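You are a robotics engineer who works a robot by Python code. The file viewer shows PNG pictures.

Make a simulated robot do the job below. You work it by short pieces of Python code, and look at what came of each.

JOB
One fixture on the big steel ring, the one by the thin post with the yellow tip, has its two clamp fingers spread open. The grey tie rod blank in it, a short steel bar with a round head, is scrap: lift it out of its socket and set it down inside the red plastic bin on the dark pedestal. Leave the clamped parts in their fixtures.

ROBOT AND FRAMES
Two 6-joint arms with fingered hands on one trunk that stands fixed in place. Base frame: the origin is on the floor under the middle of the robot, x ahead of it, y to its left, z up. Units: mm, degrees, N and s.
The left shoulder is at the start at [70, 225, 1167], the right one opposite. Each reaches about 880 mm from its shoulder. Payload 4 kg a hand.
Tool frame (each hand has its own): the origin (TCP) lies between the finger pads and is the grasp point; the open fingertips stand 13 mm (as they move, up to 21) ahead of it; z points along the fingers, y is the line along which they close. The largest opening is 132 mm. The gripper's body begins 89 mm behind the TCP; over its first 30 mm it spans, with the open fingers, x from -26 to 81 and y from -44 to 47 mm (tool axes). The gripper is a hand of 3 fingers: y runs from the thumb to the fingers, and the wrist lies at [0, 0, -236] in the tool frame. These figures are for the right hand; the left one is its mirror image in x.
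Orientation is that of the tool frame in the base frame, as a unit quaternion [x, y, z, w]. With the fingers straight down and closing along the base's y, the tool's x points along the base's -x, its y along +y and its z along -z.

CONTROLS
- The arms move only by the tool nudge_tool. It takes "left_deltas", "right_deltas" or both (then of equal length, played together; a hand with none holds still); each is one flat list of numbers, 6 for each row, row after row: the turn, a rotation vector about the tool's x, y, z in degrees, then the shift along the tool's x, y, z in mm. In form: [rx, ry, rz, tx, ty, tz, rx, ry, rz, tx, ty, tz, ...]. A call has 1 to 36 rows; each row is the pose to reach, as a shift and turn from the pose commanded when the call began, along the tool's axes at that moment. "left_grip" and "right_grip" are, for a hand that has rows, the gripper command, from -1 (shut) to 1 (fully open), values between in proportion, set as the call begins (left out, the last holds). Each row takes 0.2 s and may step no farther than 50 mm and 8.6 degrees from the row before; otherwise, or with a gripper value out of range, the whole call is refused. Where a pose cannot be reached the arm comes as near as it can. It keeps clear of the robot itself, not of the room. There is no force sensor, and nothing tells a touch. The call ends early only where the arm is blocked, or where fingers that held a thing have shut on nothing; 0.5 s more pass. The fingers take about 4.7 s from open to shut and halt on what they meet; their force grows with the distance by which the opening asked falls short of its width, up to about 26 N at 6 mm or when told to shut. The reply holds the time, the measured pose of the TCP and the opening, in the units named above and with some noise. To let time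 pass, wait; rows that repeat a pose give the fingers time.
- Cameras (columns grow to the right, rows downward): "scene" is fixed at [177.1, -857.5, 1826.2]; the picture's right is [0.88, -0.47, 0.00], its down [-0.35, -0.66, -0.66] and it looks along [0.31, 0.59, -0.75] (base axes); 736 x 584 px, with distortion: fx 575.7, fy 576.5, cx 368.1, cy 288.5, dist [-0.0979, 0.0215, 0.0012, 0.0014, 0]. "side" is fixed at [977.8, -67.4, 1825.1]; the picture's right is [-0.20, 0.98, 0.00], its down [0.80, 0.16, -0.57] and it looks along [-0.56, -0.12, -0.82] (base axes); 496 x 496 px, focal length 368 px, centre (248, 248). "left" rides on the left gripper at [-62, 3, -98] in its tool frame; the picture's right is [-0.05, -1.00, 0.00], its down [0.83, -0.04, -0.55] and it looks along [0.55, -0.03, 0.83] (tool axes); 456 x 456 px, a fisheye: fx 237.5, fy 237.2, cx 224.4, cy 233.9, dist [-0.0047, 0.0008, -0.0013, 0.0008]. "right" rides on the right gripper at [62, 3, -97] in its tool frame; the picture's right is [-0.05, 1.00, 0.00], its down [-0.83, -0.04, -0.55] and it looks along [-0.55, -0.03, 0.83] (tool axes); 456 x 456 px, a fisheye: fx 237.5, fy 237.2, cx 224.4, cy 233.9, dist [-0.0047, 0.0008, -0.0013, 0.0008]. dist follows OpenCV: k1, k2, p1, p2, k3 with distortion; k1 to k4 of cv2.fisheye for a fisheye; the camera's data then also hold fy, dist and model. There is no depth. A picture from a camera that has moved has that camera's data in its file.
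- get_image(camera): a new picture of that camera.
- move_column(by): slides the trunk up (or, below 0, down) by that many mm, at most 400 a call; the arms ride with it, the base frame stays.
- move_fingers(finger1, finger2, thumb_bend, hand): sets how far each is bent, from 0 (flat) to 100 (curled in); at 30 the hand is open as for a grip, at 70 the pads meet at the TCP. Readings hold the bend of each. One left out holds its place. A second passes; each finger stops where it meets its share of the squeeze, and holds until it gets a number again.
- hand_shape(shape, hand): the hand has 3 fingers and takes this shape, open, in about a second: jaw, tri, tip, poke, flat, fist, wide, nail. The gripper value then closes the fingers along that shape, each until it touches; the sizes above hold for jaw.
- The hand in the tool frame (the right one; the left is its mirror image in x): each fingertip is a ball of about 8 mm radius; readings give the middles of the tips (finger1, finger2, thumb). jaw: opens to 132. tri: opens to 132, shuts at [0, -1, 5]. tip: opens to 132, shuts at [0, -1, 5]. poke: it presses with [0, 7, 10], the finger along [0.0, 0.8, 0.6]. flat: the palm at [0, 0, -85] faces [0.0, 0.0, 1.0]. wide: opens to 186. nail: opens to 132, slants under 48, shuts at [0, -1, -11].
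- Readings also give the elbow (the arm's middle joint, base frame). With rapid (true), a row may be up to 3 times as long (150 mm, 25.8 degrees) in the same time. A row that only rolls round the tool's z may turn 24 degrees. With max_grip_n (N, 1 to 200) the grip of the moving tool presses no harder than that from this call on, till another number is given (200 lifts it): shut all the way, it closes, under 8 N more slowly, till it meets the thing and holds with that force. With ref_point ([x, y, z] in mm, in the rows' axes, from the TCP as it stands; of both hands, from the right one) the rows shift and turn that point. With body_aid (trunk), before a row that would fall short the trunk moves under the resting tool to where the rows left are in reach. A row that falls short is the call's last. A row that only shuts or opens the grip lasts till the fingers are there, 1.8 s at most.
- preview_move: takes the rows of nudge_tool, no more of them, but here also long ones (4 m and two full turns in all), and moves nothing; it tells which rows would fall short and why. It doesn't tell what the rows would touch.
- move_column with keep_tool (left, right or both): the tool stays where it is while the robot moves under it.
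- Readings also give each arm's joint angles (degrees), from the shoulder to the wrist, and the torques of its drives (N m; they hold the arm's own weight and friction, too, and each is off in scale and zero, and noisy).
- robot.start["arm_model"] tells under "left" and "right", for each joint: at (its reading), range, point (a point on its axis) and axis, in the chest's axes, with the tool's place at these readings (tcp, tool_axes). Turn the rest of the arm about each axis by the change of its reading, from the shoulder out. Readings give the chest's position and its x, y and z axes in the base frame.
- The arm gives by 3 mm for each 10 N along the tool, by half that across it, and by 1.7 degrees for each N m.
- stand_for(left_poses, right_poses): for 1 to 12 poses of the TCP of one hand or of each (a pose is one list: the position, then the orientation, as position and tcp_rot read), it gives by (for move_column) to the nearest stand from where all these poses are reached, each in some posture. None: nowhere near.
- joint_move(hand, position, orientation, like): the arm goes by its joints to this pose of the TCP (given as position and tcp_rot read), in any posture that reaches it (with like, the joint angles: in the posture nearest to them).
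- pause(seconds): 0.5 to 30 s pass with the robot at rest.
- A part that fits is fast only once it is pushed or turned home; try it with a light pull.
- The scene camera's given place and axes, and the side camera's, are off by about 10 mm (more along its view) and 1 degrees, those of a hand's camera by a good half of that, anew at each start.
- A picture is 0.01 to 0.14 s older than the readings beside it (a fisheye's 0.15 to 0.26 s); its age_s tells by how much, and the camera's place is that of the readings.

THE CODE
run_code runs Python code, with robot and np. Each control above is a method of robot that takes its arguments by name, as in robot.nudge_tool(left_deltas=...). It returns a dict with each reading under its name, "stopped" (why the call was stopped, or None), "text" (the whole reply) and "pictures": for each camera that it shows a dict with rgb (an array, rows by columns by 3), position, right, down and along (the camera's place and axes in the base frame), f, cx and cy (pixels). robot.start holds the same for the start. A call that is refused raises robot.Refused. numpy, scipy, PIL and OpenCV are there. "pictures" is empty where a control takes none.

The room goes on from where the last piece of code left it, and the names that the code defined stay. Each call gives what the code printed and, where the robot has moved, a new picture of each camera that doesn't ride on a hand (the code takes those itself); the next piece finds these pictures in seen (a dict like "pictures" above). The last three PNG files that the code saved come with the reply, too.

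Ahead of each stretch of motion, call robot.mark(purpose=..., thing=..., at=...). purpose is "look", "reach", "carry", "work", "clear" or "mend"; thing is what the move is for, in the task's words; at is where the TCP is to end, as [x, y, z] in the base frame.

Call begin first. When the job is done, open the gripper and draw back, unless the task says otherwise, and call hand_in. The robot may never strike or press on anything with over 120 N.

Request:
begin()

```text
The code runs in /workdir/runs/start0.
t: 0.0
left_position: [547.6, 224.9, 1205.5]
left_tcp_rot: [0.0, 1.0, 0.0, -0.001]
left_grip_width: 131.9
left_shape: jaw
left_bend: [30.0, 30.0, 30.0]
left_fingertips: [[-12.0, 74.0, 4.9], [12.2, 73.5, 5.2], [0.3, -75.0, 4.9]]
left_joint angles: [161.3, 0.0, 0.0, 78.6, 0.0, -81.7, 90.0]
left_joint torques: [12.2, -0.3, -0.38, -5.8, -0.02, 0.03, 0.0]
left_elbow: [200.6, 223.0, 1463.5]
right_position: [263.3, -804.9, 1107.8]
right_tcp_rot: [0.001, 1.0, 0.004, -0.023]
right_grip_width: 131.8
right_shape: jaw
right_bend: [30.0, 30.0, 30.0]
right_fingertips: [[11.8, 73.2, 5.4], [-11.3, 74.4, 5.4], [0.1, -75.1, 3.6]]
right_joint angles: [172.0, 70.6, 0.0, 28.0, -74.6, -104.3, -148.9]
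right_joint torques: [23.36, -18.65, 0.3, 0.39, -0.59, -0.19, -0.17]
right_elbow: [115.6, -527.4, 1267.3]
trunk travel left (down, up): [-700.0, 140.0]
chest position: [23.0, 0.1, 1164.9]
chest axes: [[0.9998, 0.0, -0.019], [0.0, 1.0, 0.0], [0.019, 0.0, 0.9998]]
at 0 s; pictures: scene, side
```

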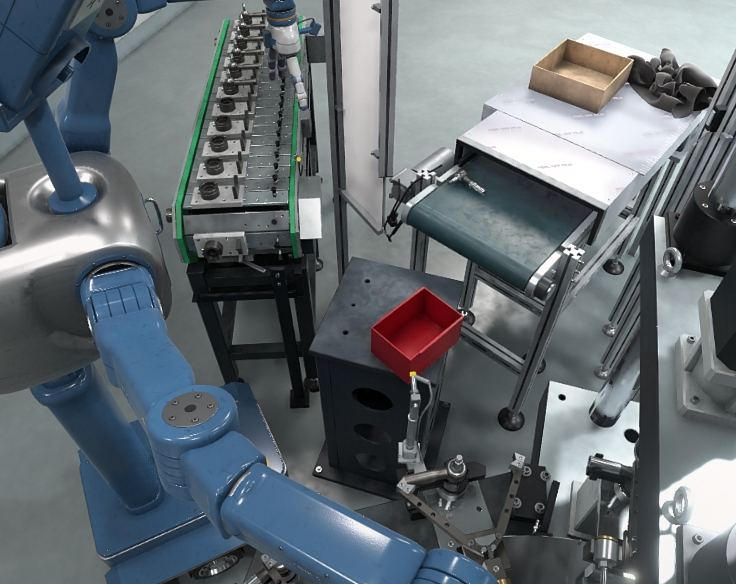

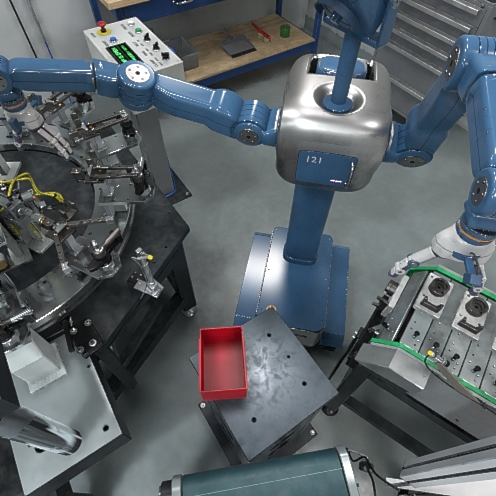

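```python
from PIL import Image
import cv2, json
print(robot.start.keys())
P=robot.start['pictures']
for k,v in P.items(): print(k,{a:b for a,b in v.items() if a!='rgb'})
def crop(p,box,s,name):
    im=Image.fromarray(p['rgb'] if isinstance(p,dict) else p).crop(box); im=im.resize((int(im.width*s),int(im.height*s)),Image.BICUBIC); im.save(name)
crop(P['scene'],(370,350,590,584),4,'a.png')
crop(P['side'],(30,180,190,320),6,'b.png')
r=robot.get_image(camera='right')
print(r['text'])
pr=r['pictures']['right']
print({a:b for a,b in pr.items() if a!='rgb'})
crop(pr,(0,0,456,456),2,'c.png')
print(json.dumps(robot.start['arm_model']['right']))
```

```text
dict_keys(['stopped', 'text', 't', 'left_position', 'left_tcp_rot', 'left_grip_width', 'left_shape', 'left_bend', 'left_fingertips', 'left_joint angles', 'left_joint torques', 'left_elbow', 'right_position', 'right_tcp_rot', 'right_grip_width', 'right_shape', 'right_bend', 'right_fingertips', 'right_joint angles', 'right_joint torques', 'right_elbow', 'trunk travel left (down, up)', 'chest position', 'chest axes', 'pictures', 'arm_model'])
scene {'position': array([ 177.1, -857.5, 1826.2]), 'right': array([ 0.8841, -0.4674,  0.    ]), 'down': array([-0.3502, -0.6623, -0.6624]), 'along': array([ 0.3096,  0.5856, -0.7492]), 'f': 575.7, 'cx': 368.1, 'cy': 288.5, 'fy': 576.5, 'dist': array([-0.0979,  0.0215,  0.0012,  0.0014,  0.    ]), 'model': 'radial', 'age_s': 0.085}
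right {'position': array([ 206.8, -801.7, 1206.7]), 'right': array([0.0526, 0.9986, 0.0074]), 'down': array([ 0.856 , -0.049 ,  0.5147]), 'along': array([ 0.5143, -0.0208, -0.8574]), 'f': 237.5, 'cx': 224.4, 'cy': 233.9, 'fy': 237.2, 'dist': array([-0.0047,  0.0008, -0.0013,  0.0008]), 'model': 'fisheye', 'age_s': 0.201}
left {'position': array([ 612. ,  228.4, 1302.1]), 'right': array([ 5.170e-02, -9.987e-01,  2.000e-04]), 'down': array([-0.8304, -0.0429,  0.5554]), 'along': array([-0.5547, -0.0289, -0.8316]), 'f': 237.5, 'cx': 224.4, 'cy': 233.9, 'fy': 237.2, 'dist': array([-0.0047,  0.0008, -0.0013,  0.0008]), 'model': 'fisheye', 'age_s': 0.233}
side {'position': array([ 977.8,  -67.4, 1825.1]), 'right': array([-0.2012,  0.9795,  0.    ]), 'down': array([ 0.802 ,  0.1647, -0.5741]), 'along': array([-0.5624, -0.1155, -0.8188]), 'f': 368.3, 'cx': 248.0, 'cy': 248.0, 'age_s': 0.088}
taken
{'position': array([ 206.8, -801.7, 1206.7]), 'right': array([0.0526, 0.9986, 0.0074]), 'down': array([ 0.856 , -0.049 ,  0.5147]), 'along': array([ 0.5143, -0.0208, -0.8574]), 'f': 237.5, 'cx': 224.4, 'cy': 233.9, 'fy': 237.2, 'dist': array([-0.0047,  0.0008, -0.0013,  0.0008]), 'model': 'fisheye', 'age_s': 0.201}
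{"at": [171.95, 70.61, 0.0, 28.02, -74.59, -104.27, -148.92], "range": [[-66.0, 170.0], [-23.0, 147.0], [0.0, 0.0], [2.0, 144.0], [-164.0, 164.0], [-115.0, 115.0], [-172.0, 172.0]], "point": [[47.8, -155.0, 1.4], [47.8, -225.0, 1.4], [51.7, -316.3, 33.2], [90.6, -529.2, 104.0], [115.8, -627.1, 135.7], [224.2, -806.9, 186.2], [223.6, -806.4, 131.2]], "axis": [[0.0, -1.0, 0.0], [0.9926, 0.0, -0.1212], [0.0, 0.0, 0.0], [0.1143, 0.332, 0.9363], [0.5018, -0.8327, 0.234], [-0.857, -0.5154, 0.0036], [-0.0097, 0.0092, -0.9999]], "slides": [false, false, false, false, false, false, false], "tcp": [221.8, -804.7, -50.2], "tool_axes": [[-1.0, 0.0009, 0.0098], [0.001, 1.0, 0.0092], [-0.0097, 0.0092, -0.9999]]}
at 0 s; pictures: a.png, b.png, c.png
```

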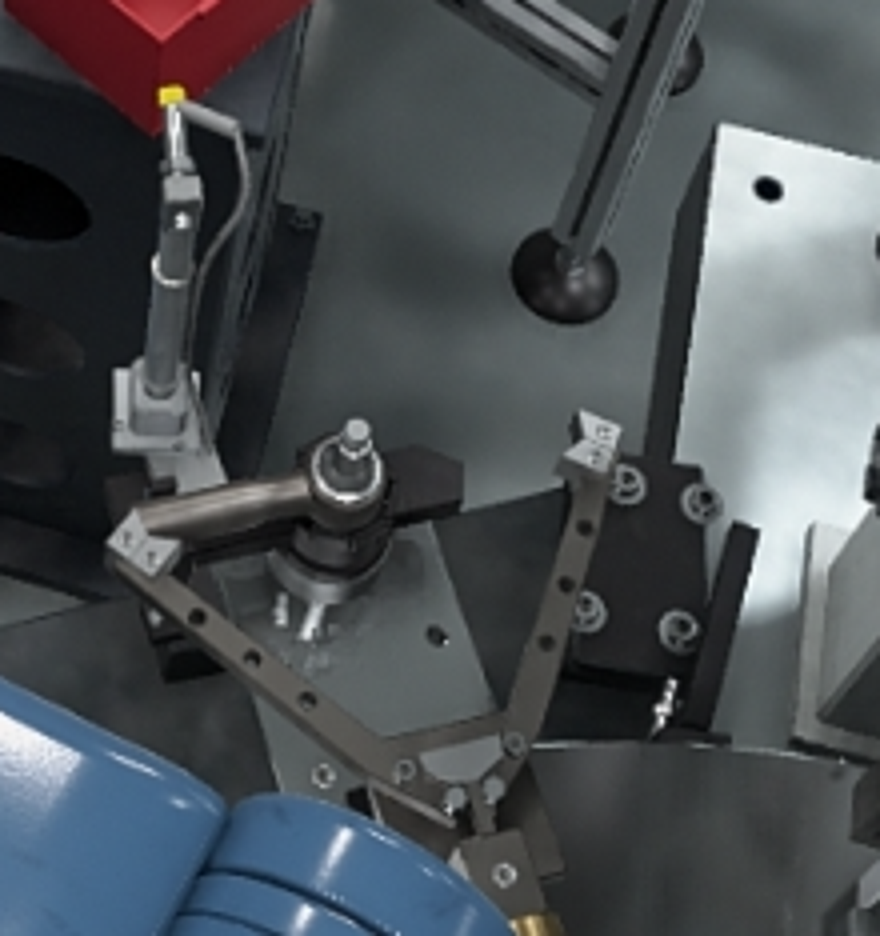

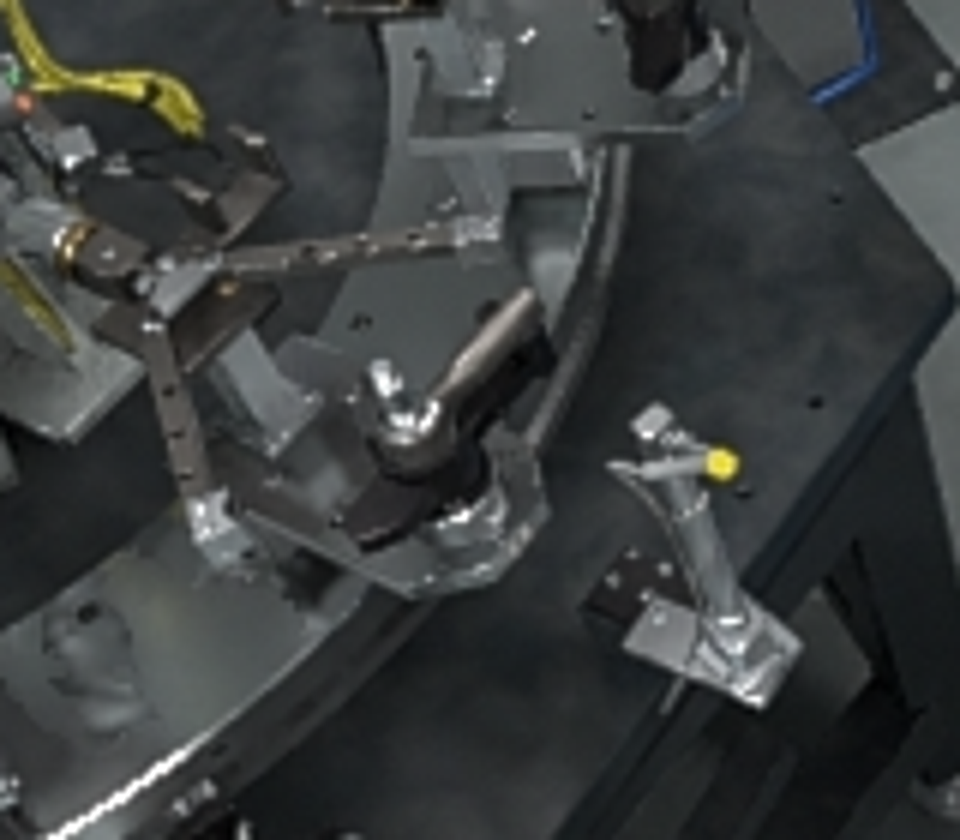

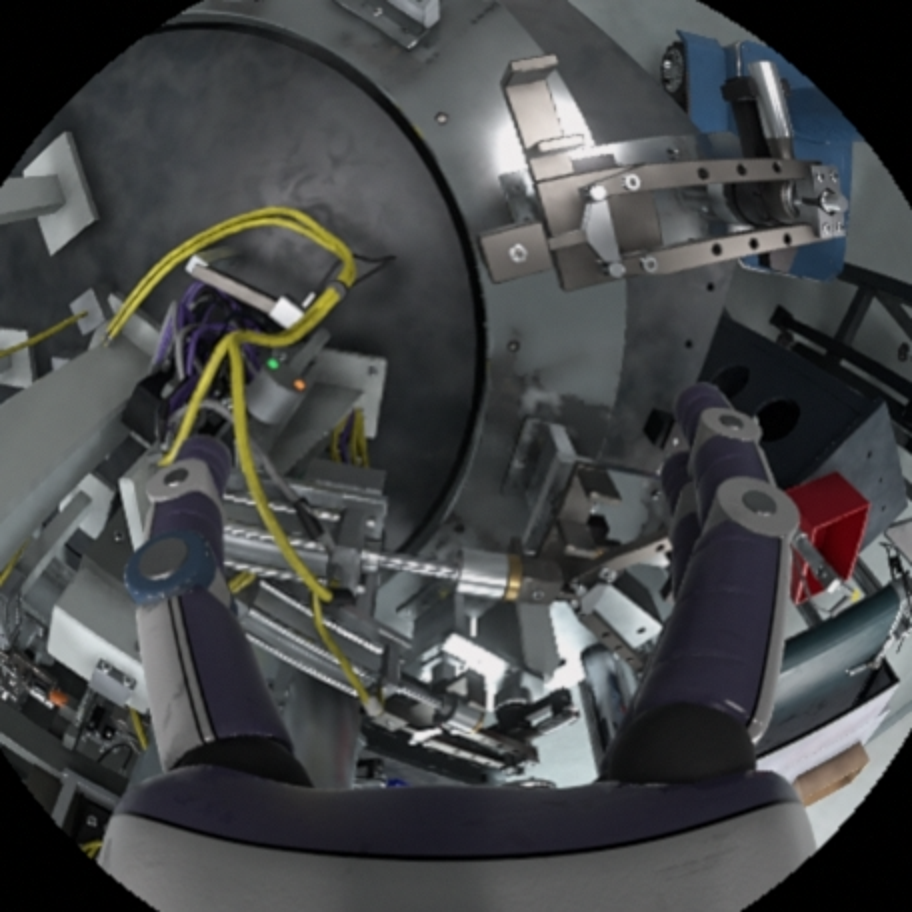

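```python
from scipy.spatial.transform import Rotation as R
def K(p): return np.array([[p['f'],0,p['cx']],[0,p.get('fy',p['f']),p['cy']],[0,0,1.]])
def ray(p,uv):
    uv=np.array(uv,float).reshape(1,1,2)
    if p.get('model')=='fisheye': n=cv2.fisheye.undistortPoints(uv,K(p),np.array(p['dist'],float)).ravel()
    elif 'dist' in p: n=cv2.undistortPoints(uv,K(p),np.array(p['dist'],float)).ravel()
    else: n=(uv.ravel()-[p['cx'],p['cy']])/p['f']
    d=n[0]*np.array(p['right'])+n[1]*np.array(p['down'])+np.array(p['along'])
    return np.array(p['position'],float),d/np.linalg.norm(d)
def proj(p,X):
    X=np.atleast_2d(np.array(X,float))-p['position']
    c=np.stack([X@p['right'],X@p['down'],X@p['along']],1)
    if p.get('model')=='fisheye':
        r=np.hypot(c[:,0],c[:,1]); th=np.arctan2(r,c[:,2]); k=p['dist']
        td=th*(1+k[0]*th**2+k[1]*th**4+k[2]*th**6+k[3]*th**8)
        return np.stack([p['f']*td*c[:,0]/r+p['cx'],p['fy']*td*c[:,1]/r+p['cy']],1)
    return cv2.projectPoints(c.reshape(-1,1,3),np.zeros(3),np.zeros(3),K(p),np.array(p.get('dist',np.zeros(5)),float))[0].reshape(-1,2)
def tri(*obs):
    A=np.zeros((3,3));b=np.zeros(3);rs=[ray(p,uv) for p,uv in obs]
    for o,d in rs:
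        M=np.eye(3)-np.outer(d,d);A+=M;b+=M@o
    X=np.linalg.solve(A,b)
    return X.round(1),[round(float(np.linalg.norm(np.cross(X-o,d))),1) for o,d in rs]
def onz(p,uv,z):
    o,d=ray(p,uv); return (o+d*(z-o[2])/d[2]).round(1)
S,D=P['scene'],P['side']
sa=lambda x,y:(370+x/4-.5,350+y/4-.5)
sb=lambda x,y:(30+x/6-.5,180+y/6-.5)
for n,a,b in [('stud top',(356,431),(380,370)),('head top',(347,470),(408,420)),('bar end',(140,515),(528,298)),('yellow',(172,95),(722,463)),('jawL',(143,543),(478,228)),('jawR',(592,443),(212,520)),('bolt',(503,874),(108,254))]:
    print(n,tri((S,sa(*a)),(D,sb(*b))))
crop(S,(300,240,490,400),5,'a.png')
crop(D,(180,295,350,470),5,'b.png')
```

```text
stud top (array([ 479.5, -592.7, 1017. ]), [8.3, 8.3])
head top (array([ 481. , -592. ,  979.5]), [8.1, 8.1])
bar end (array([ 400.7, -568.6,  977. ]), [7.2, 7.2])
yellow (array([ 494.8, -427.5, 1012.2]), [5.9, 5.9])
jawL (array([ 387.8, -589.6, 1009.6]), [7.1, 7.1])
jawR (array([ 562.1, -636.1, 1004.3]), [9.4, 9.4])
bolt (array([ 438.1, -750.4, 1011.1]), [10.0, 10.0])
at 0 s; pictures: a.png, b.png
```

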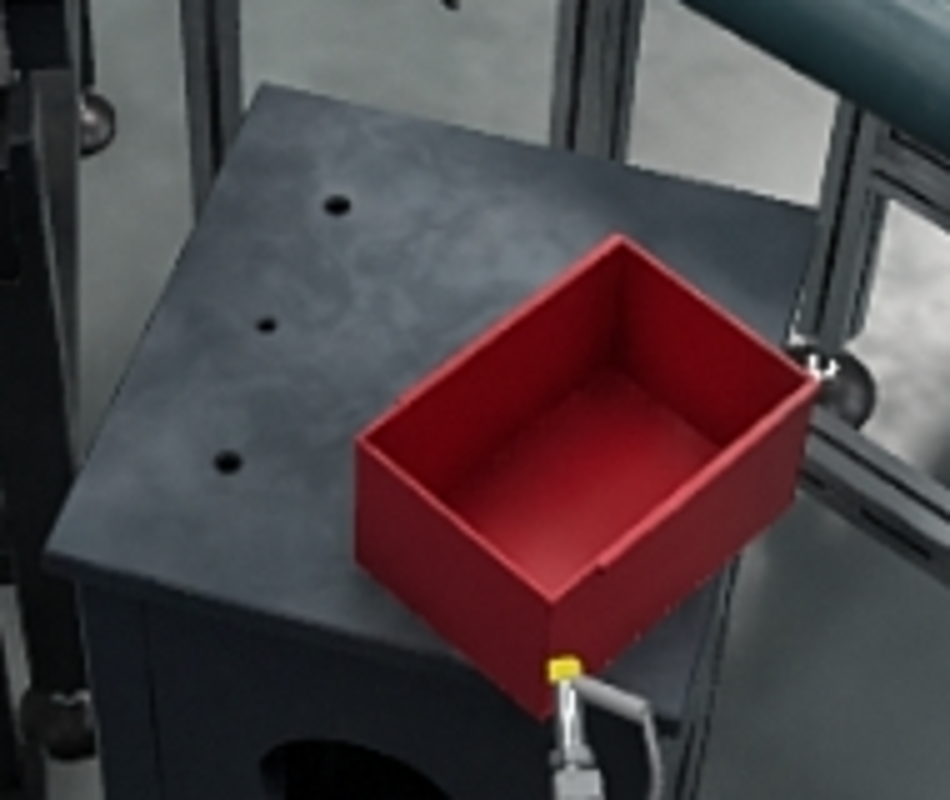

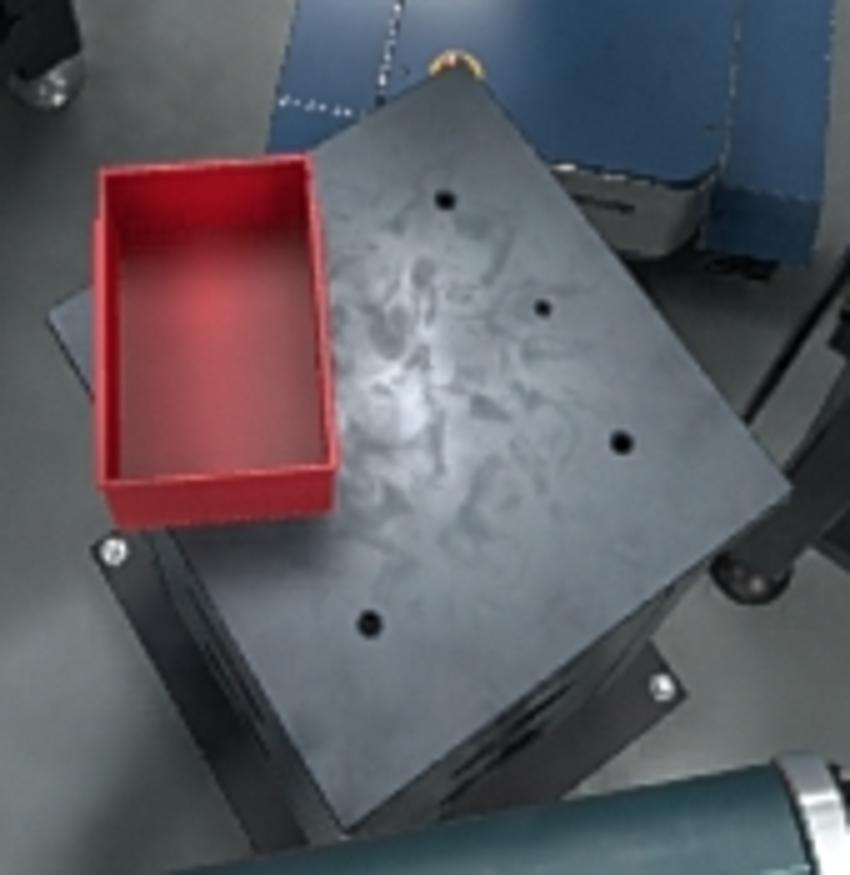

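```python
sa2=lambda x,y:(300+x/5-.5,240+y/5-.5)
sb2=lambda x,y:(180+x/5-.5,295+y/5-.5)
binobs=[('rim -x+y',(360,440),(310,157)),('rim -x-y',(552,602),(101,168)),('rim +x-y',(818,380),(103,484)),('rim +x+y',(618,236),(334,467)),('bot +x-y',(795,500),(116,527)),('hole1',(228,461),(445,200)),('hole2',(266,324),(542,307)),('hole3',(337,205),(621,442)),('corner',(46,551),(458,62)),('corner2',(263,85),(790,488))]
for n,a,b in binobs:
    print(n,tri((S,sa2(*a)),(D,sb2(*b))))
def tips(r,h):
    Rm=R.from_quat(r[h+'_tcp_rot']);return Rm.apply(r[h+'_fingertips'])+r[h+'_position']
for h in ['left','right']:
    T=tips(robot.start,h);print(h,T,proj(S,T),proj(D,T))
def overlay(p,X,box,s,name):
    im=np.array(Image.fromarray(p['rgb']).crop(box).resize((int((box[2]-box[0])*s),int((box[3]-box[1])*s)),Image.BICUBIC))
    for u in proj(p,X):
        cv2.circle(im,(int((u[0]+.5-box[0])*s),int((u[1]+.5-box[1])*s)),4,(0,255,0),1)
    Image.fromarray(im).save(name)
overlay(D,tips(robot.start,'right'),(0,70,140,210),6,'a.png')
overlay(D,tips(robot.start,'left'),(370,200,496,320),6,'b.png')
overlay(S,tips(robot.start,'left'),(230,0,350,130),6,'c.png')
```

```text
rim -x+y (array([ 553.2, -170.6,  807.3]), [4.2, 4.2])
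rim -x-y (array([ 584.7, -287.7,  809.8]), [5.4, 5.4])
rim +x-y (array([ 754.8, -238.2,  807.1]), [5.6, 5.6])
rim +x+y (array([ 720.9, -119.9,  805.1]), [5.8, 5.8])
bot +x-y (array([ 755.7, -239.3,  716. ]), [6.6, 6.6])
hole1 (array([525.2, -90. , 714.5]), [5.0, 5.0])
hole2 (array([580.7, -20.4, 713.1]), [4.7, 4.7])
hole3 (array([650.7,  36.3, 711.1]), [4.4, 4.4])
corner (array([426.7, -97.2, 712.3]), [6.2, 6.2])
corner2 (array([656.6, 135.4, 708.9]), [3.8, 3.8])
left [[ 559.59017601  298.9        1200.57600982]
 [ 535.38962441  298.4        1200.32441038]
 [ 547.29020061  149.9        1200.6006098 ]] [[277.73223617  71.19095141]
 [267.68963304  73.97624302]
 [298.64057993 103.04339205]] [[479.63927284 291.64903006]
 [477.41005366 280.88353777]
 [399.42575391 272.80018116]]
right [[ 251.42406146 -731.63764565 1103.530396  ]
 [ 274.50220819 -730.47961313 1102.47773076]
 [ 262.8706962  -879.9683167  1103.61150072]] [[374.39866408 612.70371395]
 [391.51284223 601.91229896]
 [453.16108614 743.1704642 ]] [[ 75.33425131 152.95180697]
 [ 72.13093364 158.54036988]
 [ 27.00058261 148.69713195]]
at 0 s; pictures: a.png, b.png, c.png
```

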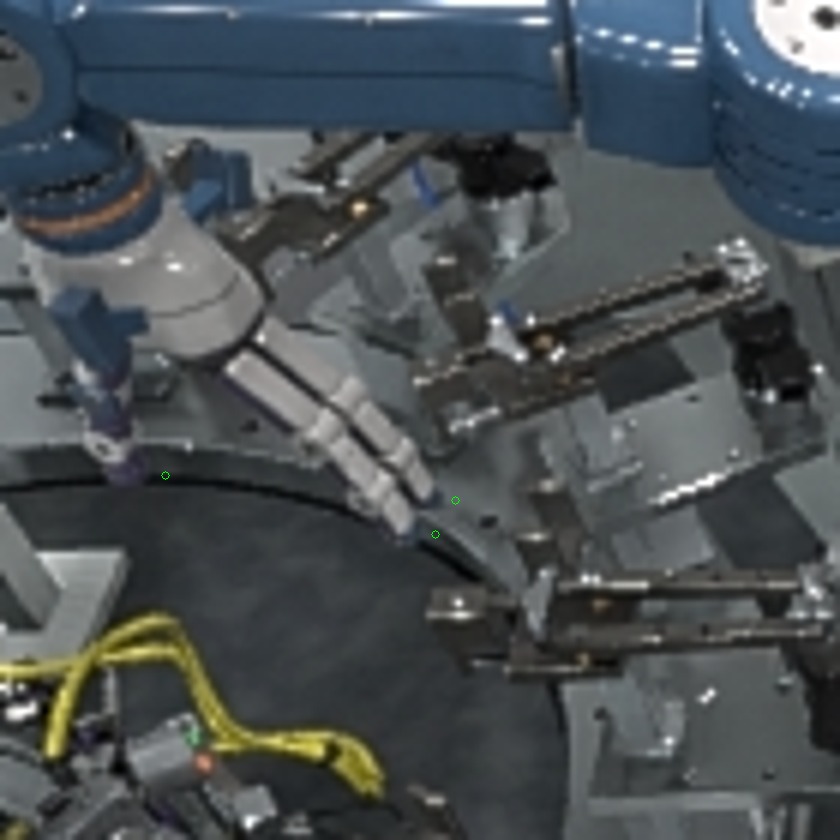

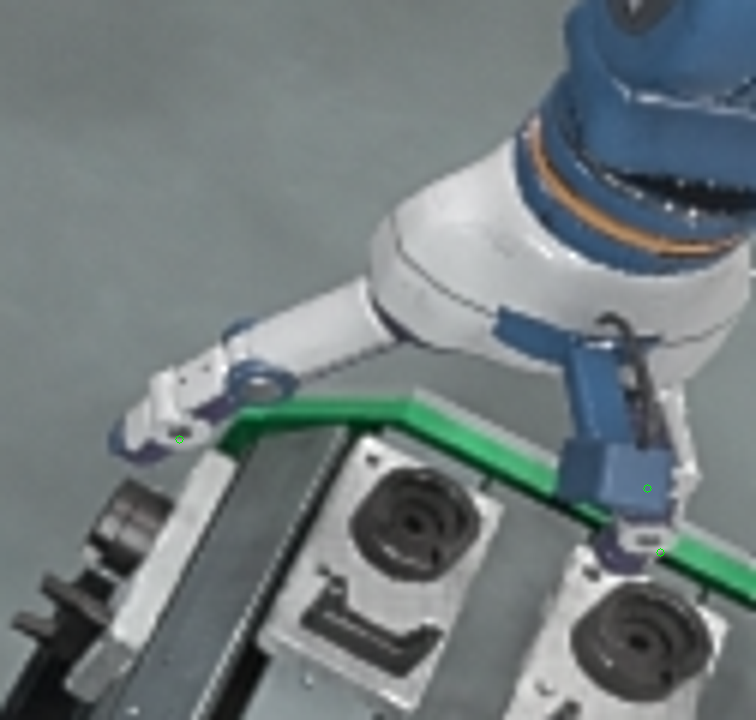

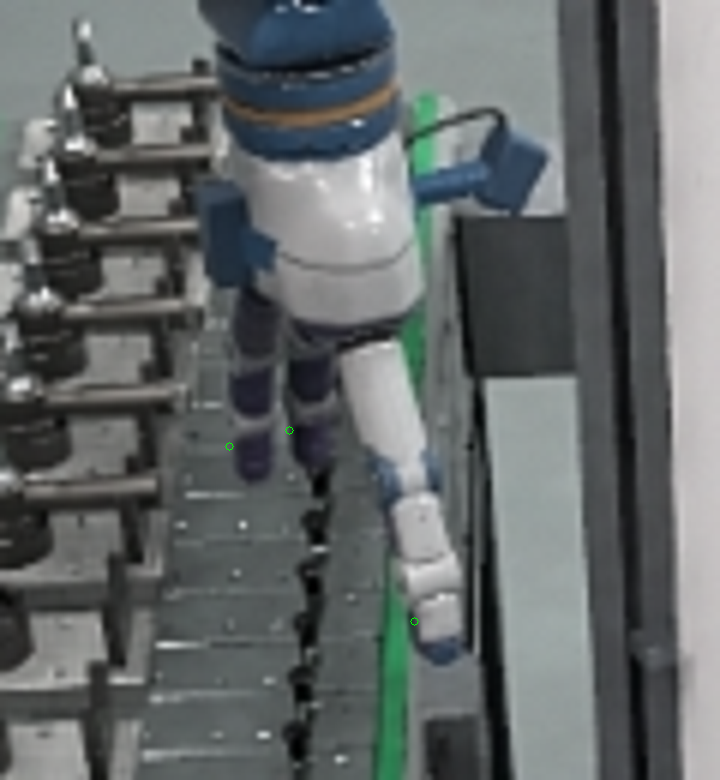

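```python
from scipy.optimize import least_squares
def adj(p,x):
    q=dict(p);Rm=R.from_rotvec(np.radians(x[:3]))
    for k in ['right','down','along']: q[k]=Rm.apply(np.array(p[k]))
    q['position']=np.array(p['position'])+x[3:6];return q
TL,TR=tips(robot.start,'left'),tips(robot.start,'right')
c6=lambda x,y,ox,oy,s=6:(ox+x/s-.5,oy+y/s-.5)
known=[('D',TR[0],c6(427,492,0,70)),('D',TR[1],c6(405,528,0,70)),('D',TR[2],c6(125,467,0,70)),('D',TL[2],c6(133,441,370,200)),('D',TL[0],c6(620,550,370,200)),
('S',TL[0],c6(315,450,230,0)),('S',TL[1],c6(254,463,230,0)),('S',TL[2],c6(438,643,230,0))]
pairs=[(n,sa2(*a),sb2(*b)) for n,a,b in binobs]+[(n,sa(*a),sb(*b)) for n,a,b in [('stud top',(356,431),(380,370)),('yellow',(172,95),(722,463)),('jawL',(143,543),(478,228)),('jawR',(592,443),(212,520)),('bolt',(503,874),(108,254))]]
def res(x):
    C={'S':adj(S,x[:6]),'D':adj(D,x[6:12])};o=[]
    for c,X,uv in known: o+=list((proj(C[c],X)[0]-uv)/0.8)
    for i,(n,a,b) in enumerate(pairs):
        X=x[12+3*i:15+3*i];o+=list((proj(C['S'],X)[0]-a)/0.5)+list((proj(C['D'],X)[0]-b)/0.5)
    o+=list(x[:3]/0.7)+list(x[3:6]/8)+list(x[6:9]/0.7)+list(x[9:12]/8)
    return np.array(o)
x0=np.concatenate([np.zeros(12)]+[tri((S,a),(D,b))[0] for n,a,b in pairs])
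sol=least_squares(res,x0);print(sol.x[:12].round(2),np.sqrt(np.mean(sol.fun**2)))
S2,D2=adj(S,sol.x[:6]),adj(D,sol.x[6:12])
for n,a,b in pairs: print(n,tri((S2,a),(D2,b)))
for n,a,b in [('head top',(347,470),(408,420)),('bar end',(140,515),(528,298))]: print(n,tri((S2,sa(*a)),(D2,sb(*b))))
print('cable',tri((D2,c6(160,620,0,70)),(pr,(135,106))),tri((D2,c6(95,660,0,70)),(pr,(116,170))),tri((D2,c6(160,630,0,70)),(pr,(116,170))),tri((D2,c6(370,780,0,70)),(pr,(170,125))))
print('bolt',tri((D2,sb(108,254)),(pr,(269,297)),(S2,sa(503,874))))
print('next stud',tri((D2,c6(820,590,0,70)),(pr,(418,103))))
# average frames for less noise
def avg(cam,n=6):
    ims=[robot.get_image(camera=cam)['pictures'][cam] for _ in range(n)]
    q=dict(ims[-1]);q['rgb']=np.mean([i['rgb'] for i in ims],0).astype(np.uint8);return q
Sa,Da=avg('scene'),avg('side')
crop(Sa,(385,440,505,540),8,'a.png');crop(Da,(70,205,140,285),11,'b.png');crop(Da,(0,140,170,300),5,'c.png')
```

```text
[-0.18 -0.4   0.66 -0.57 -3.54 11.57  0.4   0.09 -0.09 -1.04  7.78 -1.29] 0.4356888082175659
rim -x+y (array([ 554. , -158.8,  804.7]), [1.1, 1.1])
rim -x-y (array([ 586.4, -276.5,  807.5]), [0.9, 0.9])
rim +x-y (array([ 757. , -226.6,  808.5]), [0.4, 0.4])
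rim +x+y (array([ 722.3, -107.9,  806. ]), [1.0, 1.0])
bot +x-y (array([ 757.9, -227.7,  716.5]), [0.1, 0.1])
hole1 (array([525.2, -77.5, 710.2]), [0.4, 0.4])
hole2 (array([580.7,  -7.4, 710. ]), [0.1, 0.1])
hole3 (array([650.9,  49.5, 709.5]), [0.1, 0.1])
corner (array([425.6, -84.6, 705.8]), [0.7, 0.7])
corner2 (array([656.2, 149.2, 707.1]), [0.2, 0.2])
stud top (array([ 482. , -584.2, 1012.9]), [0.3, 0.3])
yellow (array([ 496.7, -417.3, 1009.3]), [0.2, 0.2])
jawL (array([ 389.1, -581.7, 1003.6]), [0.7, 0.7])
jawR (array([ 565.5, -627.6, 1001.5]), [0.6, 0.6])
bolt (array([ 440.5, -744.4, 1005.4]), [0.2, 0.2])
head top (array([ 483.5, -583.6,  975.2]), [0.1, 0.1])
bar end (array([ 402. , -560.4,  971.1]), [0.6, 0.6])
cable (array([ 217.8, -922.3,  958.6]), [36.2, 36.2]) (array([ 272.7, -944.1,  964.6]), [20.2, 20.2]) (array([ 261. , -920.5,  983.5]), [6.2, 6.2]) (array([ 230. , -883.3,  843. ]), [1.3, 1.3])
bolt (array([ 437.9, -749. ,  996.8]), [2.7, 6.9, 7.6])
next stud (array([ 177.7, -587.2,  995.8]), [5.8, 5.8])
at 0 s; pictures: a.png, b.png, c.png
```

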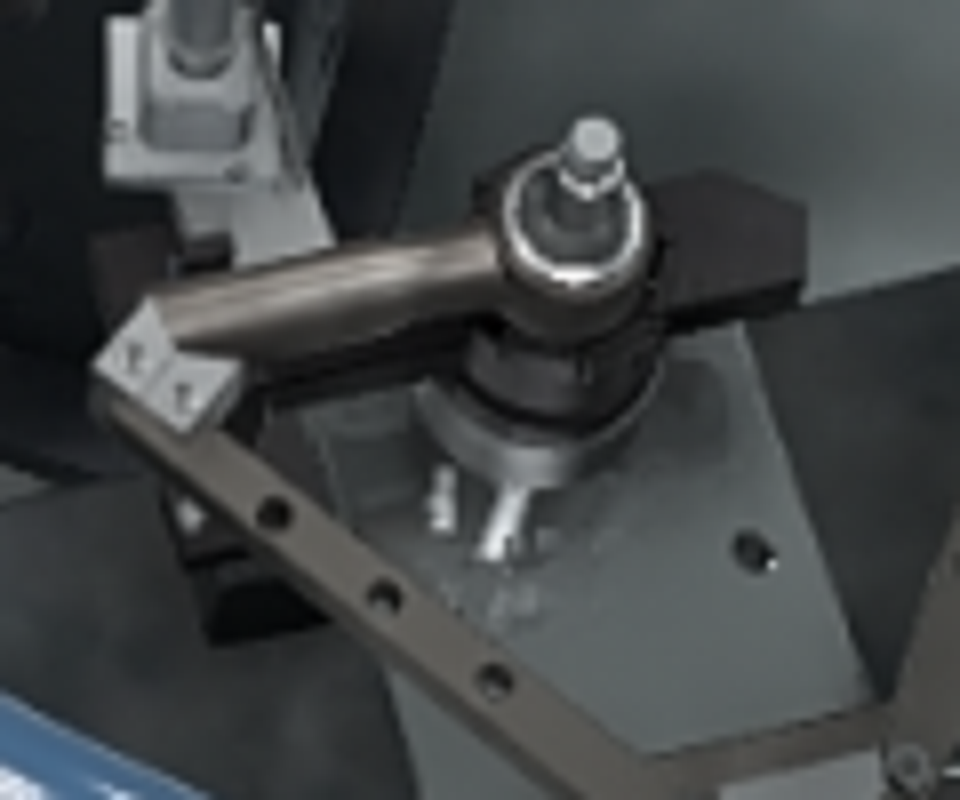

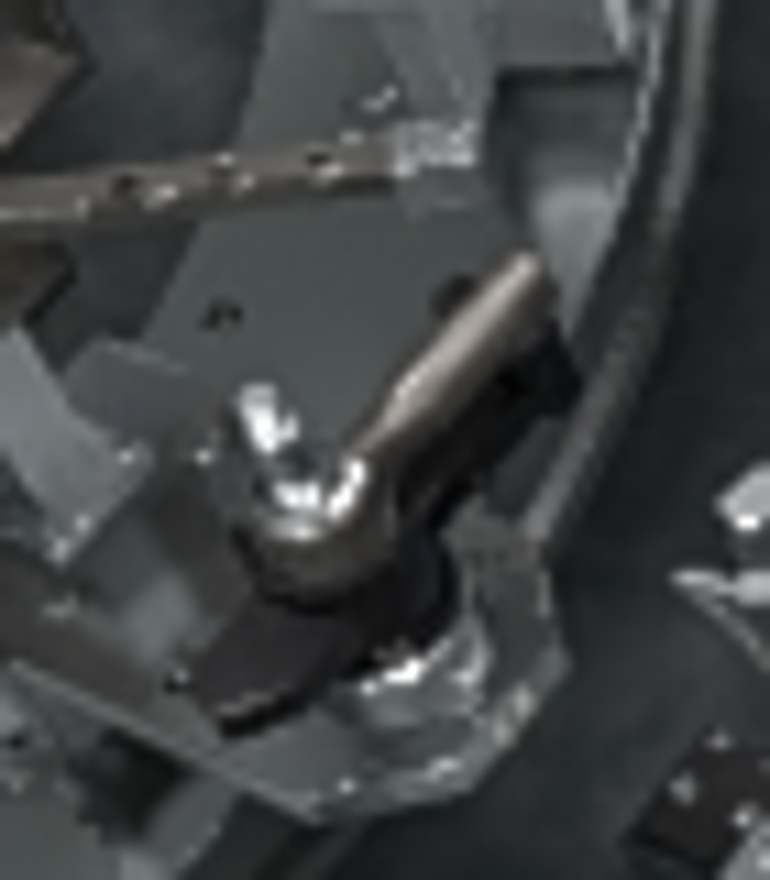

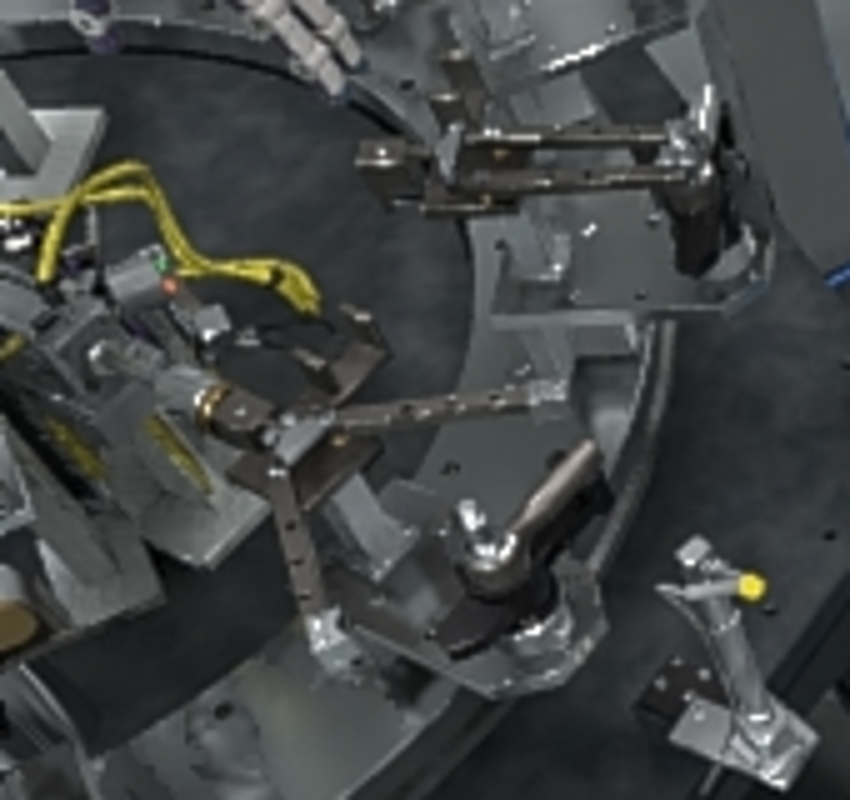

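```python
from scipy.interpolate import PchipInterpolator
from scipy.spatial.transform import Slerp
R0=R.from_quat([0,1,0,0])
def ori(yaw): return R.from_euler('z',yaw,degrees=True)*R0
cmd={'p':np.array(robot.start['right_position']),'R':R.from_quat(robot.start['right_tcp_rot'])}
def bez(pts,n=400):
    from scipy.interpolate import BSpline
    pts=np.array(pts,float);k=min(2,len(pts)-1);m=len(pts)
    t=np.r_[[0]*k,np.linspace(0,1,m-k+1),[1]*k]
    return BSpline(t,pts,k)(np.linspace(0,1,n))
def plan(pts,Rend,n,rspan=(0,1),ease=True):
    c=bez([cmd['p']]+list(pts));s=np.r_[0,np.cumsum(np.linalg.norm(np.diff(c,axis=0),axis=1))];s/=s[-1]
    u=np.arange(1,n+1)/n
    if ease: u=0.35*u+0.65*(3*u**2-2*u**3)
    Pp=np.stack([np.interp(u,s,c[:,i]) for i in range(3)],1)
    sl=Slerp([0,1],R.concatenate([cmd['R'],Rend]))
    return [(p,sl(float(np.clip((a-rspan[0])/(rspan[1]-rspan[0]),0,1)))) for p,a in zip(Pp,u)]
def rows(poses):
    o=[]
    for p,Rr in poses:
        o+=list(np.degrees((cmd['R'].inv()*Rr).as_rotvec()))+list(cmd['R'].inv().apply(np.array(p)-cmd['p']))
    return [round(float(v),3) for v in o]
def go(poses,**kw):
    global last
    last=robot.nudge_tool(right_deltas=rows(poses),**kw)
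    cmd['p'],cmd['R']=np.array(poses[-1][0],float),poses[-1][1]
    print('stopped:',last['stopped'])
    print('\n'.join(l for l in last['text'].split('\n') if not l.startswith('left')))
    print('err',np.array(last['right_position'])-cmd['p'],np.degrees((R.from_quat(last['right_tcp_rot'])*cmd['R'].inv()).as_rotvec()).round(2))
    return last
gv=lambda w:2*w/132-1
pl=plan([(350,-690,1112),(440,-582,1108),(446,-573,1050)],ori(-16),14,(0,.85))
for p,_ in pl: print(p.round())
print(robot.preview_move(right_deltas=rows(pl+[((446,-573,962),ori(-16)),((446,-573,1090),ori(-16)),((640,-197,1050),ori(16)),((640,-197,850),ori(16)),((640,-197,730),ori(16))]))['text'])
```

```text
[ 270. -796. 1108.]
[ 280. -783. 1109.]
[ 293. -766. 1109.]
[ 308. -746. 1110.]
[ 325. -724. 1110.]
[ 343. -700. 1111.]
[ 362. -676. 1111.]
[ 382. -652. 1110.]
[ 400. -629. 1110.]
[ 418. -608. 1104.]
[ 432. -591. 1092.]
[ 440. -581. 1076.]
[ 444. -575. 1061.]
[ 446. -573. 1050.]
right hand would fall short: row 2, 3, 4, 5, 6, 7, 8, 9, 10, 11, 12, 13, 14, 15, 16, 17 (row 2: joint 1 at its end (1 is at the shoulder); short by 14.0 mm and 1.0 degrees; another posture of the arm reaches the last pose; with body_aid the robot looks for a place from which the rows are in reach)
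right fingertips at the last pose, as now bent (base frame): [[608.0, -132.0, 717.0], [631.0, -126.0, 717.0], [661.0, -272.0, 720.0]]
at 0 s; pictures: scene, side
```

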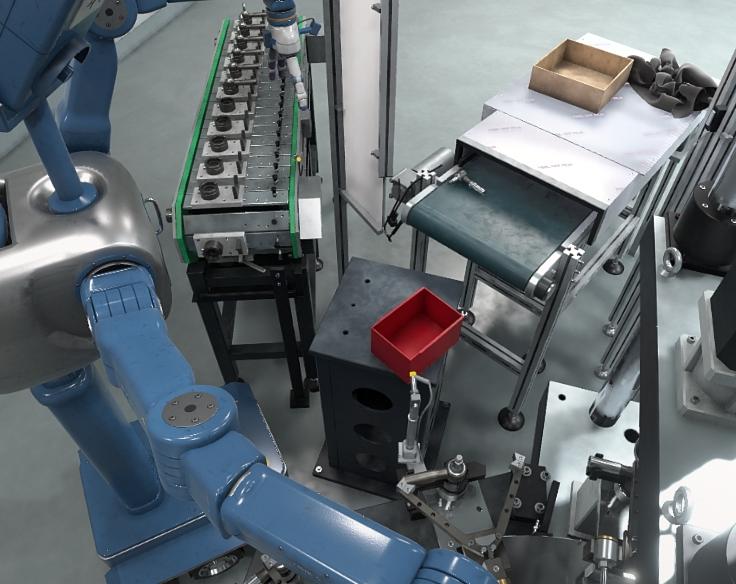

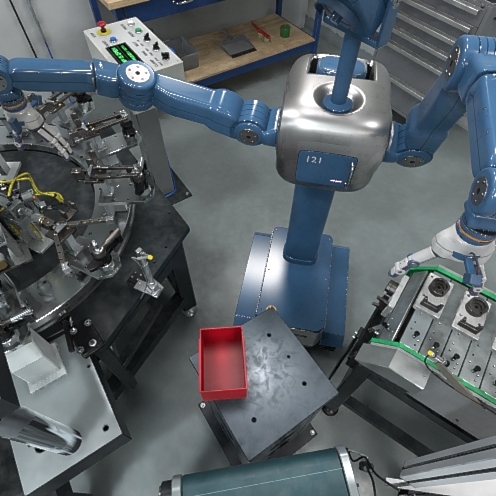

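```python
AM=robot.start['arm_model']['right']
at=np.array(AM['at']);PT=np.array(AM['point']);AX=np.array(AM['axis']);RG=np.array(AM['range'])
CA=np.array(robot.start['chest axes']).T;CP=np.array(robot.start['chest position'])
def fk(q,dz=0,full=False):
    Rm=np.eye(3);t=np.zeros(3);pts=[]
    for i in range(7):
        pts.append(Rm@PT[i]+t)
        Ri=R.from_rotvec(AX[i]*np.radians(q[i]-at[i])).as_matrix()
        t=Rm@(PT[i]-Ri@PT[i])+t;Rm=Rm@Ri
    p=CA@(Rm@AM['tcp']+t)+CP+[0,0,dz];Rt=CA@Rm@np.array(AM['tool_axes']).T
    if full: return np.array(pts)@CA.T+CP+[0,0,dz]
    return p,R.from_matrix(Rt)
print(fk(at)[0],fk(at)[1].as_quat())
idx=[0,1,3,4,5,6]
def ik(p,Rr,q0,dz=0):
    def f(x):
        q=np.zeros(7);q[idx]=x;a,b=fk(q,dz);return np.r_[a-p,300*(b*Rr.inv()).as_rotvec()]
    s=least_squares(f,np.array(q0)[idx]);q=np.zeros(7);q[idx]=s.x;return q,np.linalg.norm(s.fun)
np.set_printoptions(suppress=True,linewidth=160)
path=pl[::2]+[pl[-1]]+[((446,-573,962),ori(-16)),((446,-573,1060),ori(-16)),((560,-400,1060),ori(0)),((640,-197,1000),ori(16)),((640,-197,850),ori(16)),((640,-197,730),ori(16))]
for dz in [0,70,140]:
    q=at.copy();print(dz)
    for p,Rr in path:
        q,e=ik(np.array(p),Rr,q,dz);print(np.round(p),q.round(),round(e,1),fk(q,dz,True)[3].round())
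```

```text
[ 243.80184 -804.6     1110.49584] [ 5.18764678e-04  9.99885977e-01  4.59533099e-03 -1.43752079e-02]
0
[ 270. -796. 1108.] [ 164.   68.    0.   28.  -67. -103. -146.] 0.0 [ 134. -524. 1272.]
[ 293. -766. 1109.] [ 179.   71.    0.   44.  -77. -104. -132.] 0.0 [ 103. -530. 1269.]
[ 325. -724. 1110.] [ 185.   73.    0.   56.  -79. -106. -117.] 0.0 [  92. -533. 1263.]
[ 362. -676. 1111.] [ 184.   70.    0.   66.  -73. -102. -104.] 0.0 [  94. -528. 1276.]
[ 400. -629. 1110.] [177.  64.   0.  72. -64. -96. -94.] 0.0 [ 108. -515. 1305.]
[ 432. -591. 1092.] [171.  59.   0.  77. -58. -88. -86.] 0.0 [ 126. -503. 1323.]
[ 444. -575. 1061.] [168.  59.   0.  80. -58. -83. -83.] 0.0 [ 135. -502. 1320.]
[ 446. -573. 1050.] [167.  60.   0.  81. -58. -82. -82.] 0.0 [ 136. -504. 1316.]
[ 446 -573  962] [161.  66.   0.  85. -65. -73. -79.] 0.0 [ 142. -520. 1279.]
[ 446 -573 1060] [167.  59.   0.  80. -57. -83. -82.] 0.0 [ 136. -501. 1321.]
[ 560 -400 1060] [146.  25.   0.  78. -22. -67. -95.] 0.0 [ 259. -360. 1392.]
[ 640 -197 1000] [ 129.   -3.    0.   64.    2.  -65. -104.] 0.0 [ 340. -207. 1344.]
[ 640 -197  850] [ 114.   -3.    0.   64.    2.  -50. -104.] 0.0 [ 378. -207. 1267.]
[ 640 -197  730] [  96.   -3.    0.   51.    0.  -45. -103.] 0.0 [ 394. -208. 1169.]
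70
[ 270. -796. 1108.] [ 185.   81.    0.   41.  -89. -102. -138.] 0.0 [  97. -543. 1288.]
[ 293. -766. 1109.] [ 205.   90.    0.   51. -108. -112. -129.] 2.8 [  98. -547. 1248.]
[ 325. -724. 1110.] [ 203.   90.    0.   60. -102. -112. -116.] 7.2 [  99. -547. 1247.]
[ 362. -676. 1111.] [ 201.   90.    0.   71.  -97. -111. -101.] 3.6 [  99. -547. 1246.]
[ 400. -629. 1110.] [ 215.  104.    0.   78. -112. -122.  -91.] 0.0 [ 141. -538. 1188.]
[ 432. -591. 1092.] [ 219.  113.    0.   82. -118. -125.  -83.] 0.0 [ 172. -523. 1157.]
[ 444. -575. 1061.] [ 215.  115.    0.   84. -118. -122.  -80.] 0.0 [ 172. -518. 1141.]
[ 446. -573. 1050.] [ 213.  115.    0.   84. -118. -120.  -80.] 0.0 [ 169. -518. 1138.]
[ 446 -573  962] [ 199.  114.    0.   85. -116. -107.  -79.] 0.0 [ 141. -519. 1120.]
[ 446 -573 1060] [ 215.  115.    0.   84. -119. -122.  -80.] 0.0 [ 174. -517. 1140.]
[ 560 -400 1060] [ 234.  154.    0.   82. -158. -136.  -95.] 0.0 [ 321. -367. 1087.]
[ 640 -197 1000] [ 237.  183.    0.   66. -182. -123. -104.] 0.0 [ 358. -206. 1087.]
[ 640 -197  850] [ 227.  183.    0.   58. -182. -105. -104.] 0.0 [ 325. -207. 1036.]
[ 640 -197  730] [ 228.  183.    0.   33. -182.  -82. -104.] 0.0 [ 331. -210. 1043.]
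140
[ 270. -796. 1108.] [ 190.   90.    0.   42.  -99. -100. -138.] 6.8 [ 100. -547. 1311.]
[ 293. -766. 1109.] [ 190.   90.    0.   48.  -97. -101. -129.] 14.6 [ 100. -547. 1310.]
[ 325. -724. 1110.] [ 189.   90.    0.   58.  -95. -101. -116.] 19.5 [ 101. -547. 1310.]
[ 362. -676. 1111.] [ 188.   90.    0.   70.  -93. -100. -101.] 16.0 [ 101. -547. 1309.]
[ 400. -629. 1110.] [187.  90.   0.  80. -91. -98. -87.] 2.9 [ 101. -547. 1309.]
[ 432. -591. 1092.] [ 202.  107.    0.   84. -110. -110.  -80.] 0.0 [ 135. -533. 1227.]
[ 444. -575. 1061.] [ 202.  113.    0.   85. -114. -110.  -79.] 0.0 [ 145. -522. 1201.]
[ 446. -573. 1050.] [ 201.  114.    0.   85. -115. -109.  -79.] 0.0 [ 145. -521. 1196.]
[ 446 -573  962] [ 193.  119.    0.   82. -120.  -99.  -81.] 0.0 [ 136. -508. 1161.]
[ 446 -573 1060] [ 202.  113.    0.   85. -115. -110.  -79.] 0.0 [ 147. -521. 1198.]
[ 560 -400 1060] [ 225.  153.    0.   83. -156. -128.  -94.] 0.0 [ 295. -369. 1122.]
[ 640 -197 1000] [ 231.  183.    0.   64. -182. -115. -104.] 0.0 [ 341. -206. 1127.]
[ 640 -197  850] [ 226.  183.    0.   47. -182.  -93. -104.] 0.0 [ 322. -209. 1101.]
[ 640 -197  730] [ 234.  182.    0.   11. -182.  -63. -103.] 16.9 [ 348. -211. 1138.]
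at 0 s; pictures: none, as the robot has not moved
```

```python
AL=robot.start['arm_model']['left'];print(AL['at'],CA@AL['tcp']+CP,robot.start['left_position'])
pv=robot.preview_move(right_deltas=[0,0,0,0,0,0]);print(pv['text'],pv.keys())
q0=np.array([160,60,0,60,-60,-90,-100.])
for z in [1110,1150,1190,1230]:
    print('z',z)
    for y in [-800,-760,-720,-680,-640,-600,-570]:
        o=[]
        for x in [260,300,340,380,420,460,500]:
            q,e=ik(np.array([x,y,z]),ori(-8),q0);o.append('%4d/%4d'%(q[0],q[5]) if e<1 else '    -    ')
        print(y,*o)
```

```text
[161.33, 0.0, 0.0, 78.65, 0.0, -81.67, 90.0] [ 525.32074  225.1     1214.3635 ] [547.6, 224.9, 1205.5]
every row is in reach
right fingertips at the last pose, as now bent (base frame): [[250.0, -730.0, 1102.0], [274.0, -730.0, 1101.0], [262.0, -879.0, 1103.0]] dict_keys(['stopped', 'text', 'every row is in reach', 'right fingertips at the last pose, as now bent (base frame)', 'pictures'])
z 1110
-800  174/-103     -         -         -         -         -         -    
-760     -      185/-104  161/ -97  129/-101     -         -         -    
-720     -         -      183/-102  162/ -95  142/ -94     -         -    
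-680     -         -      202/-113  176/ -97  159/ -91  142/ -92     -    
-640     -         -         -      185/-101  168/ -91  153/ -88  138/ -90
-600     -         -         -      192/-104  174/ -91  160/ -86  148/ -86
-570     -         -         -      196/-106  177/ -91  164/ -85  152/ -83
z 1150
-800     -         -         -         -         -         -         -    
-760  197/-113  174/-104  151/-102     -         -         -         -    
-720     -      196/-112  176/-103  157/ -99     -         -         -    
-680     -         -      190/-107  172/ -99  156/ -96  136/-100     -    
-640     -         -      200/-113  181/-100  166/ -94  152/ -93  134/ -98
-600     -         -      210/-120  187/-102  172/ -94  160/ -91  147/ -91
-570     -         -      217/-127  190/-102  175/ -93  163/ -89  152/ -89
z 1190
-800     -         -         -         -         -         -         -    
-760  182/-111  161/-108     -         -         -         -         -    
-720  204/-119  185/-110  168/-105  147/-106     -         -         -    
-680  242/-144  199/-116  182/-107  167/-102  151/-102     -         -    
-640     -      210/-123  191/-109  177/-102  163/ -99  148/-100     -    
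-600     -      220/-131  198/-111  183/-102  170/ -97  158/ -96  143/ -99
-570     -      228/-138  200/-112  186/-102  174/ -96  162/ -94  150/ -95
z 1230
-800     -         -         -         -         -         -         -    
-760  160/-114     -         -         -         -         -         -    
-720  191/-116  175/-111  156/-111     -         -         -         -    
-680  205/-122  190/-114  175/-109  160/-107     -         -         -    
-640  214/-128  199/-117  185/-109  172/-105  158/-104  134/-113     -    
-600  222/-133  205/-119  191/-110  179/-104  167/-101  154/-102     -    
-570  225/-135  208/-119  194/-110  182/-103  171/-100  159/ -99  146/-103
at 0 s; pictures: scene, side
```

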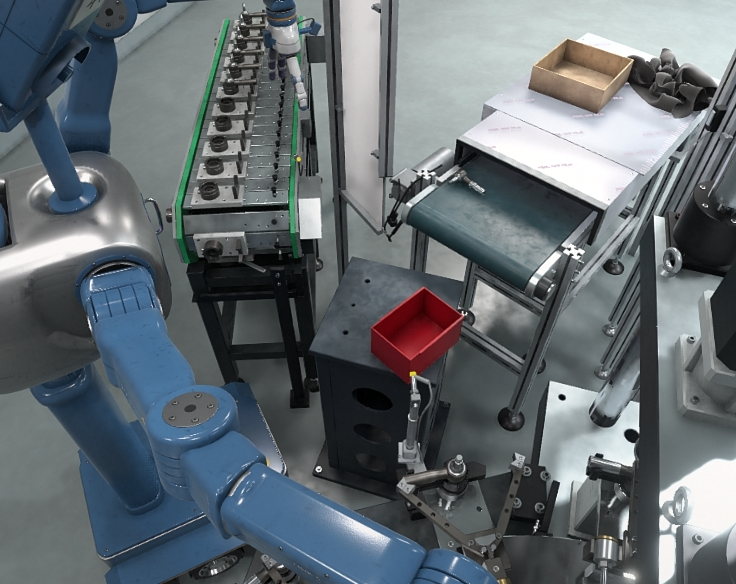

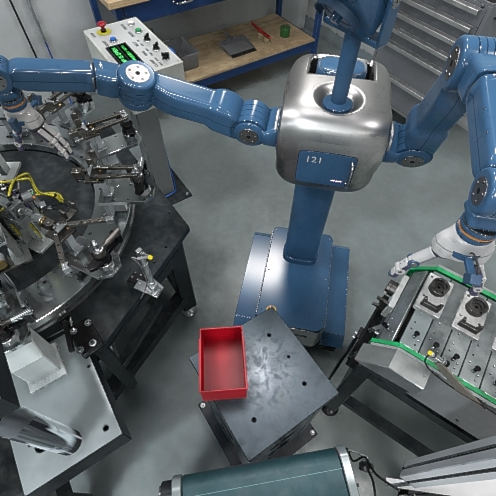

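```python
fk0=fk
def fk(q,dz=0,full=False):
    if full: return fk0(q,dz,True)
    p,Rr=fk0(q,dz);return CA@p,R.from_matrix(CA)*Rr
print(fk(at)[0],fk(at)[1].as_quat())
def ori2(yaw,pitch=0,roll=0): return ori(yaw)*R.from_euler('y',pitch,degrees=True)*R.from_euler('x',roll,degrees=True)
print(ori2(0,8).apply([0,0,1]),ori2(0,0,8).apply([0,0,1]))
q0=np.array([150,55,0,70,-55,-70,-90.])
for dz in [-100,0,70,140]:
  for pitch,roll in [(0,0),(4,0),(8,0),(0,10),(0,20)]:
    o=[]
    for z in [960,1000,1040,1080]:
        q,e=ik(np.array([442,-572,z]),ori2(-16,pitch,roll),q0,dz);o.append('%4d/%3d'%(q[0],q[1]) if e<1 else '    -   ')
    print(dz,pitch,roll,*o)
print(robot.stand_for(right_poses=[[442,-572,z]+list(ori(-16).as_quat()) for z in (960,1000,1050)]+[[640,-197,730]+list(ori(16).as_quat())])['text'])
```

```text
[ 264.85250059 -804.6        1105.64150587] [ 0.0005624   0.99970428  0.0045902  -0.02387409]
[-0.1391731   0.         -0.99026807] [ 0.         -0.1391731  -0.99026807]
-100 0 0  178/ 66  177/ 60  176/ 55  174/ 50
-100 4 0  171/ 61  171/ 56  171/ 52  169/ 47
-100 8 0  165/ 57  166/ 53  165/ 49  164/ 45
-100 0 10  175/ 61  175/ 56  175/ 51  174/ 47
-100 0 20  171/ 56  173/ 52  174/ 48  174/ 43
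0 0 0  179/ 82  179/ 76  179/ 70  178/ 64
0 4 0  166/ 70  169/ 68  171/ 64  172/ 59
0 8 0  158/ 64  162/ 62  165/ 59  166/ 55
0 0 10  170/ 72  173/ 69  175/ 65  176/ 60
0 0 20  163/ 64  167/ 62  171/ 59  173/ 55
70 0 0  168/ 84  181/ 90  181/ 83  180/ 76
70 4 0  155/ 71  163/ 72  168/ 70  171/ 67
70 8 0  148/ 64  155/ 64  160/ 64  163/ 62
70 0 10  159/ 73  167/ 74  172/ 73  175/ 69
70 0 20  151/ 63  159/ 64  165/ 64  169/ 62
140 0 0  146/ 72  160/ 79  176/ 90     -   
140 4 0  139/ 65  149/ 69  158/ 72  165/ 72
140 8 0  133/ 60  142/ 63  150/ 65  157/ 65
140 0 10  142/ 66  152/ 70  162/ 74  169/ 75
140 0 20  136/ 57  145/ 61  154/ 64  161/ 65
by: 0.0
at 0 s; pictures: scene, side
```

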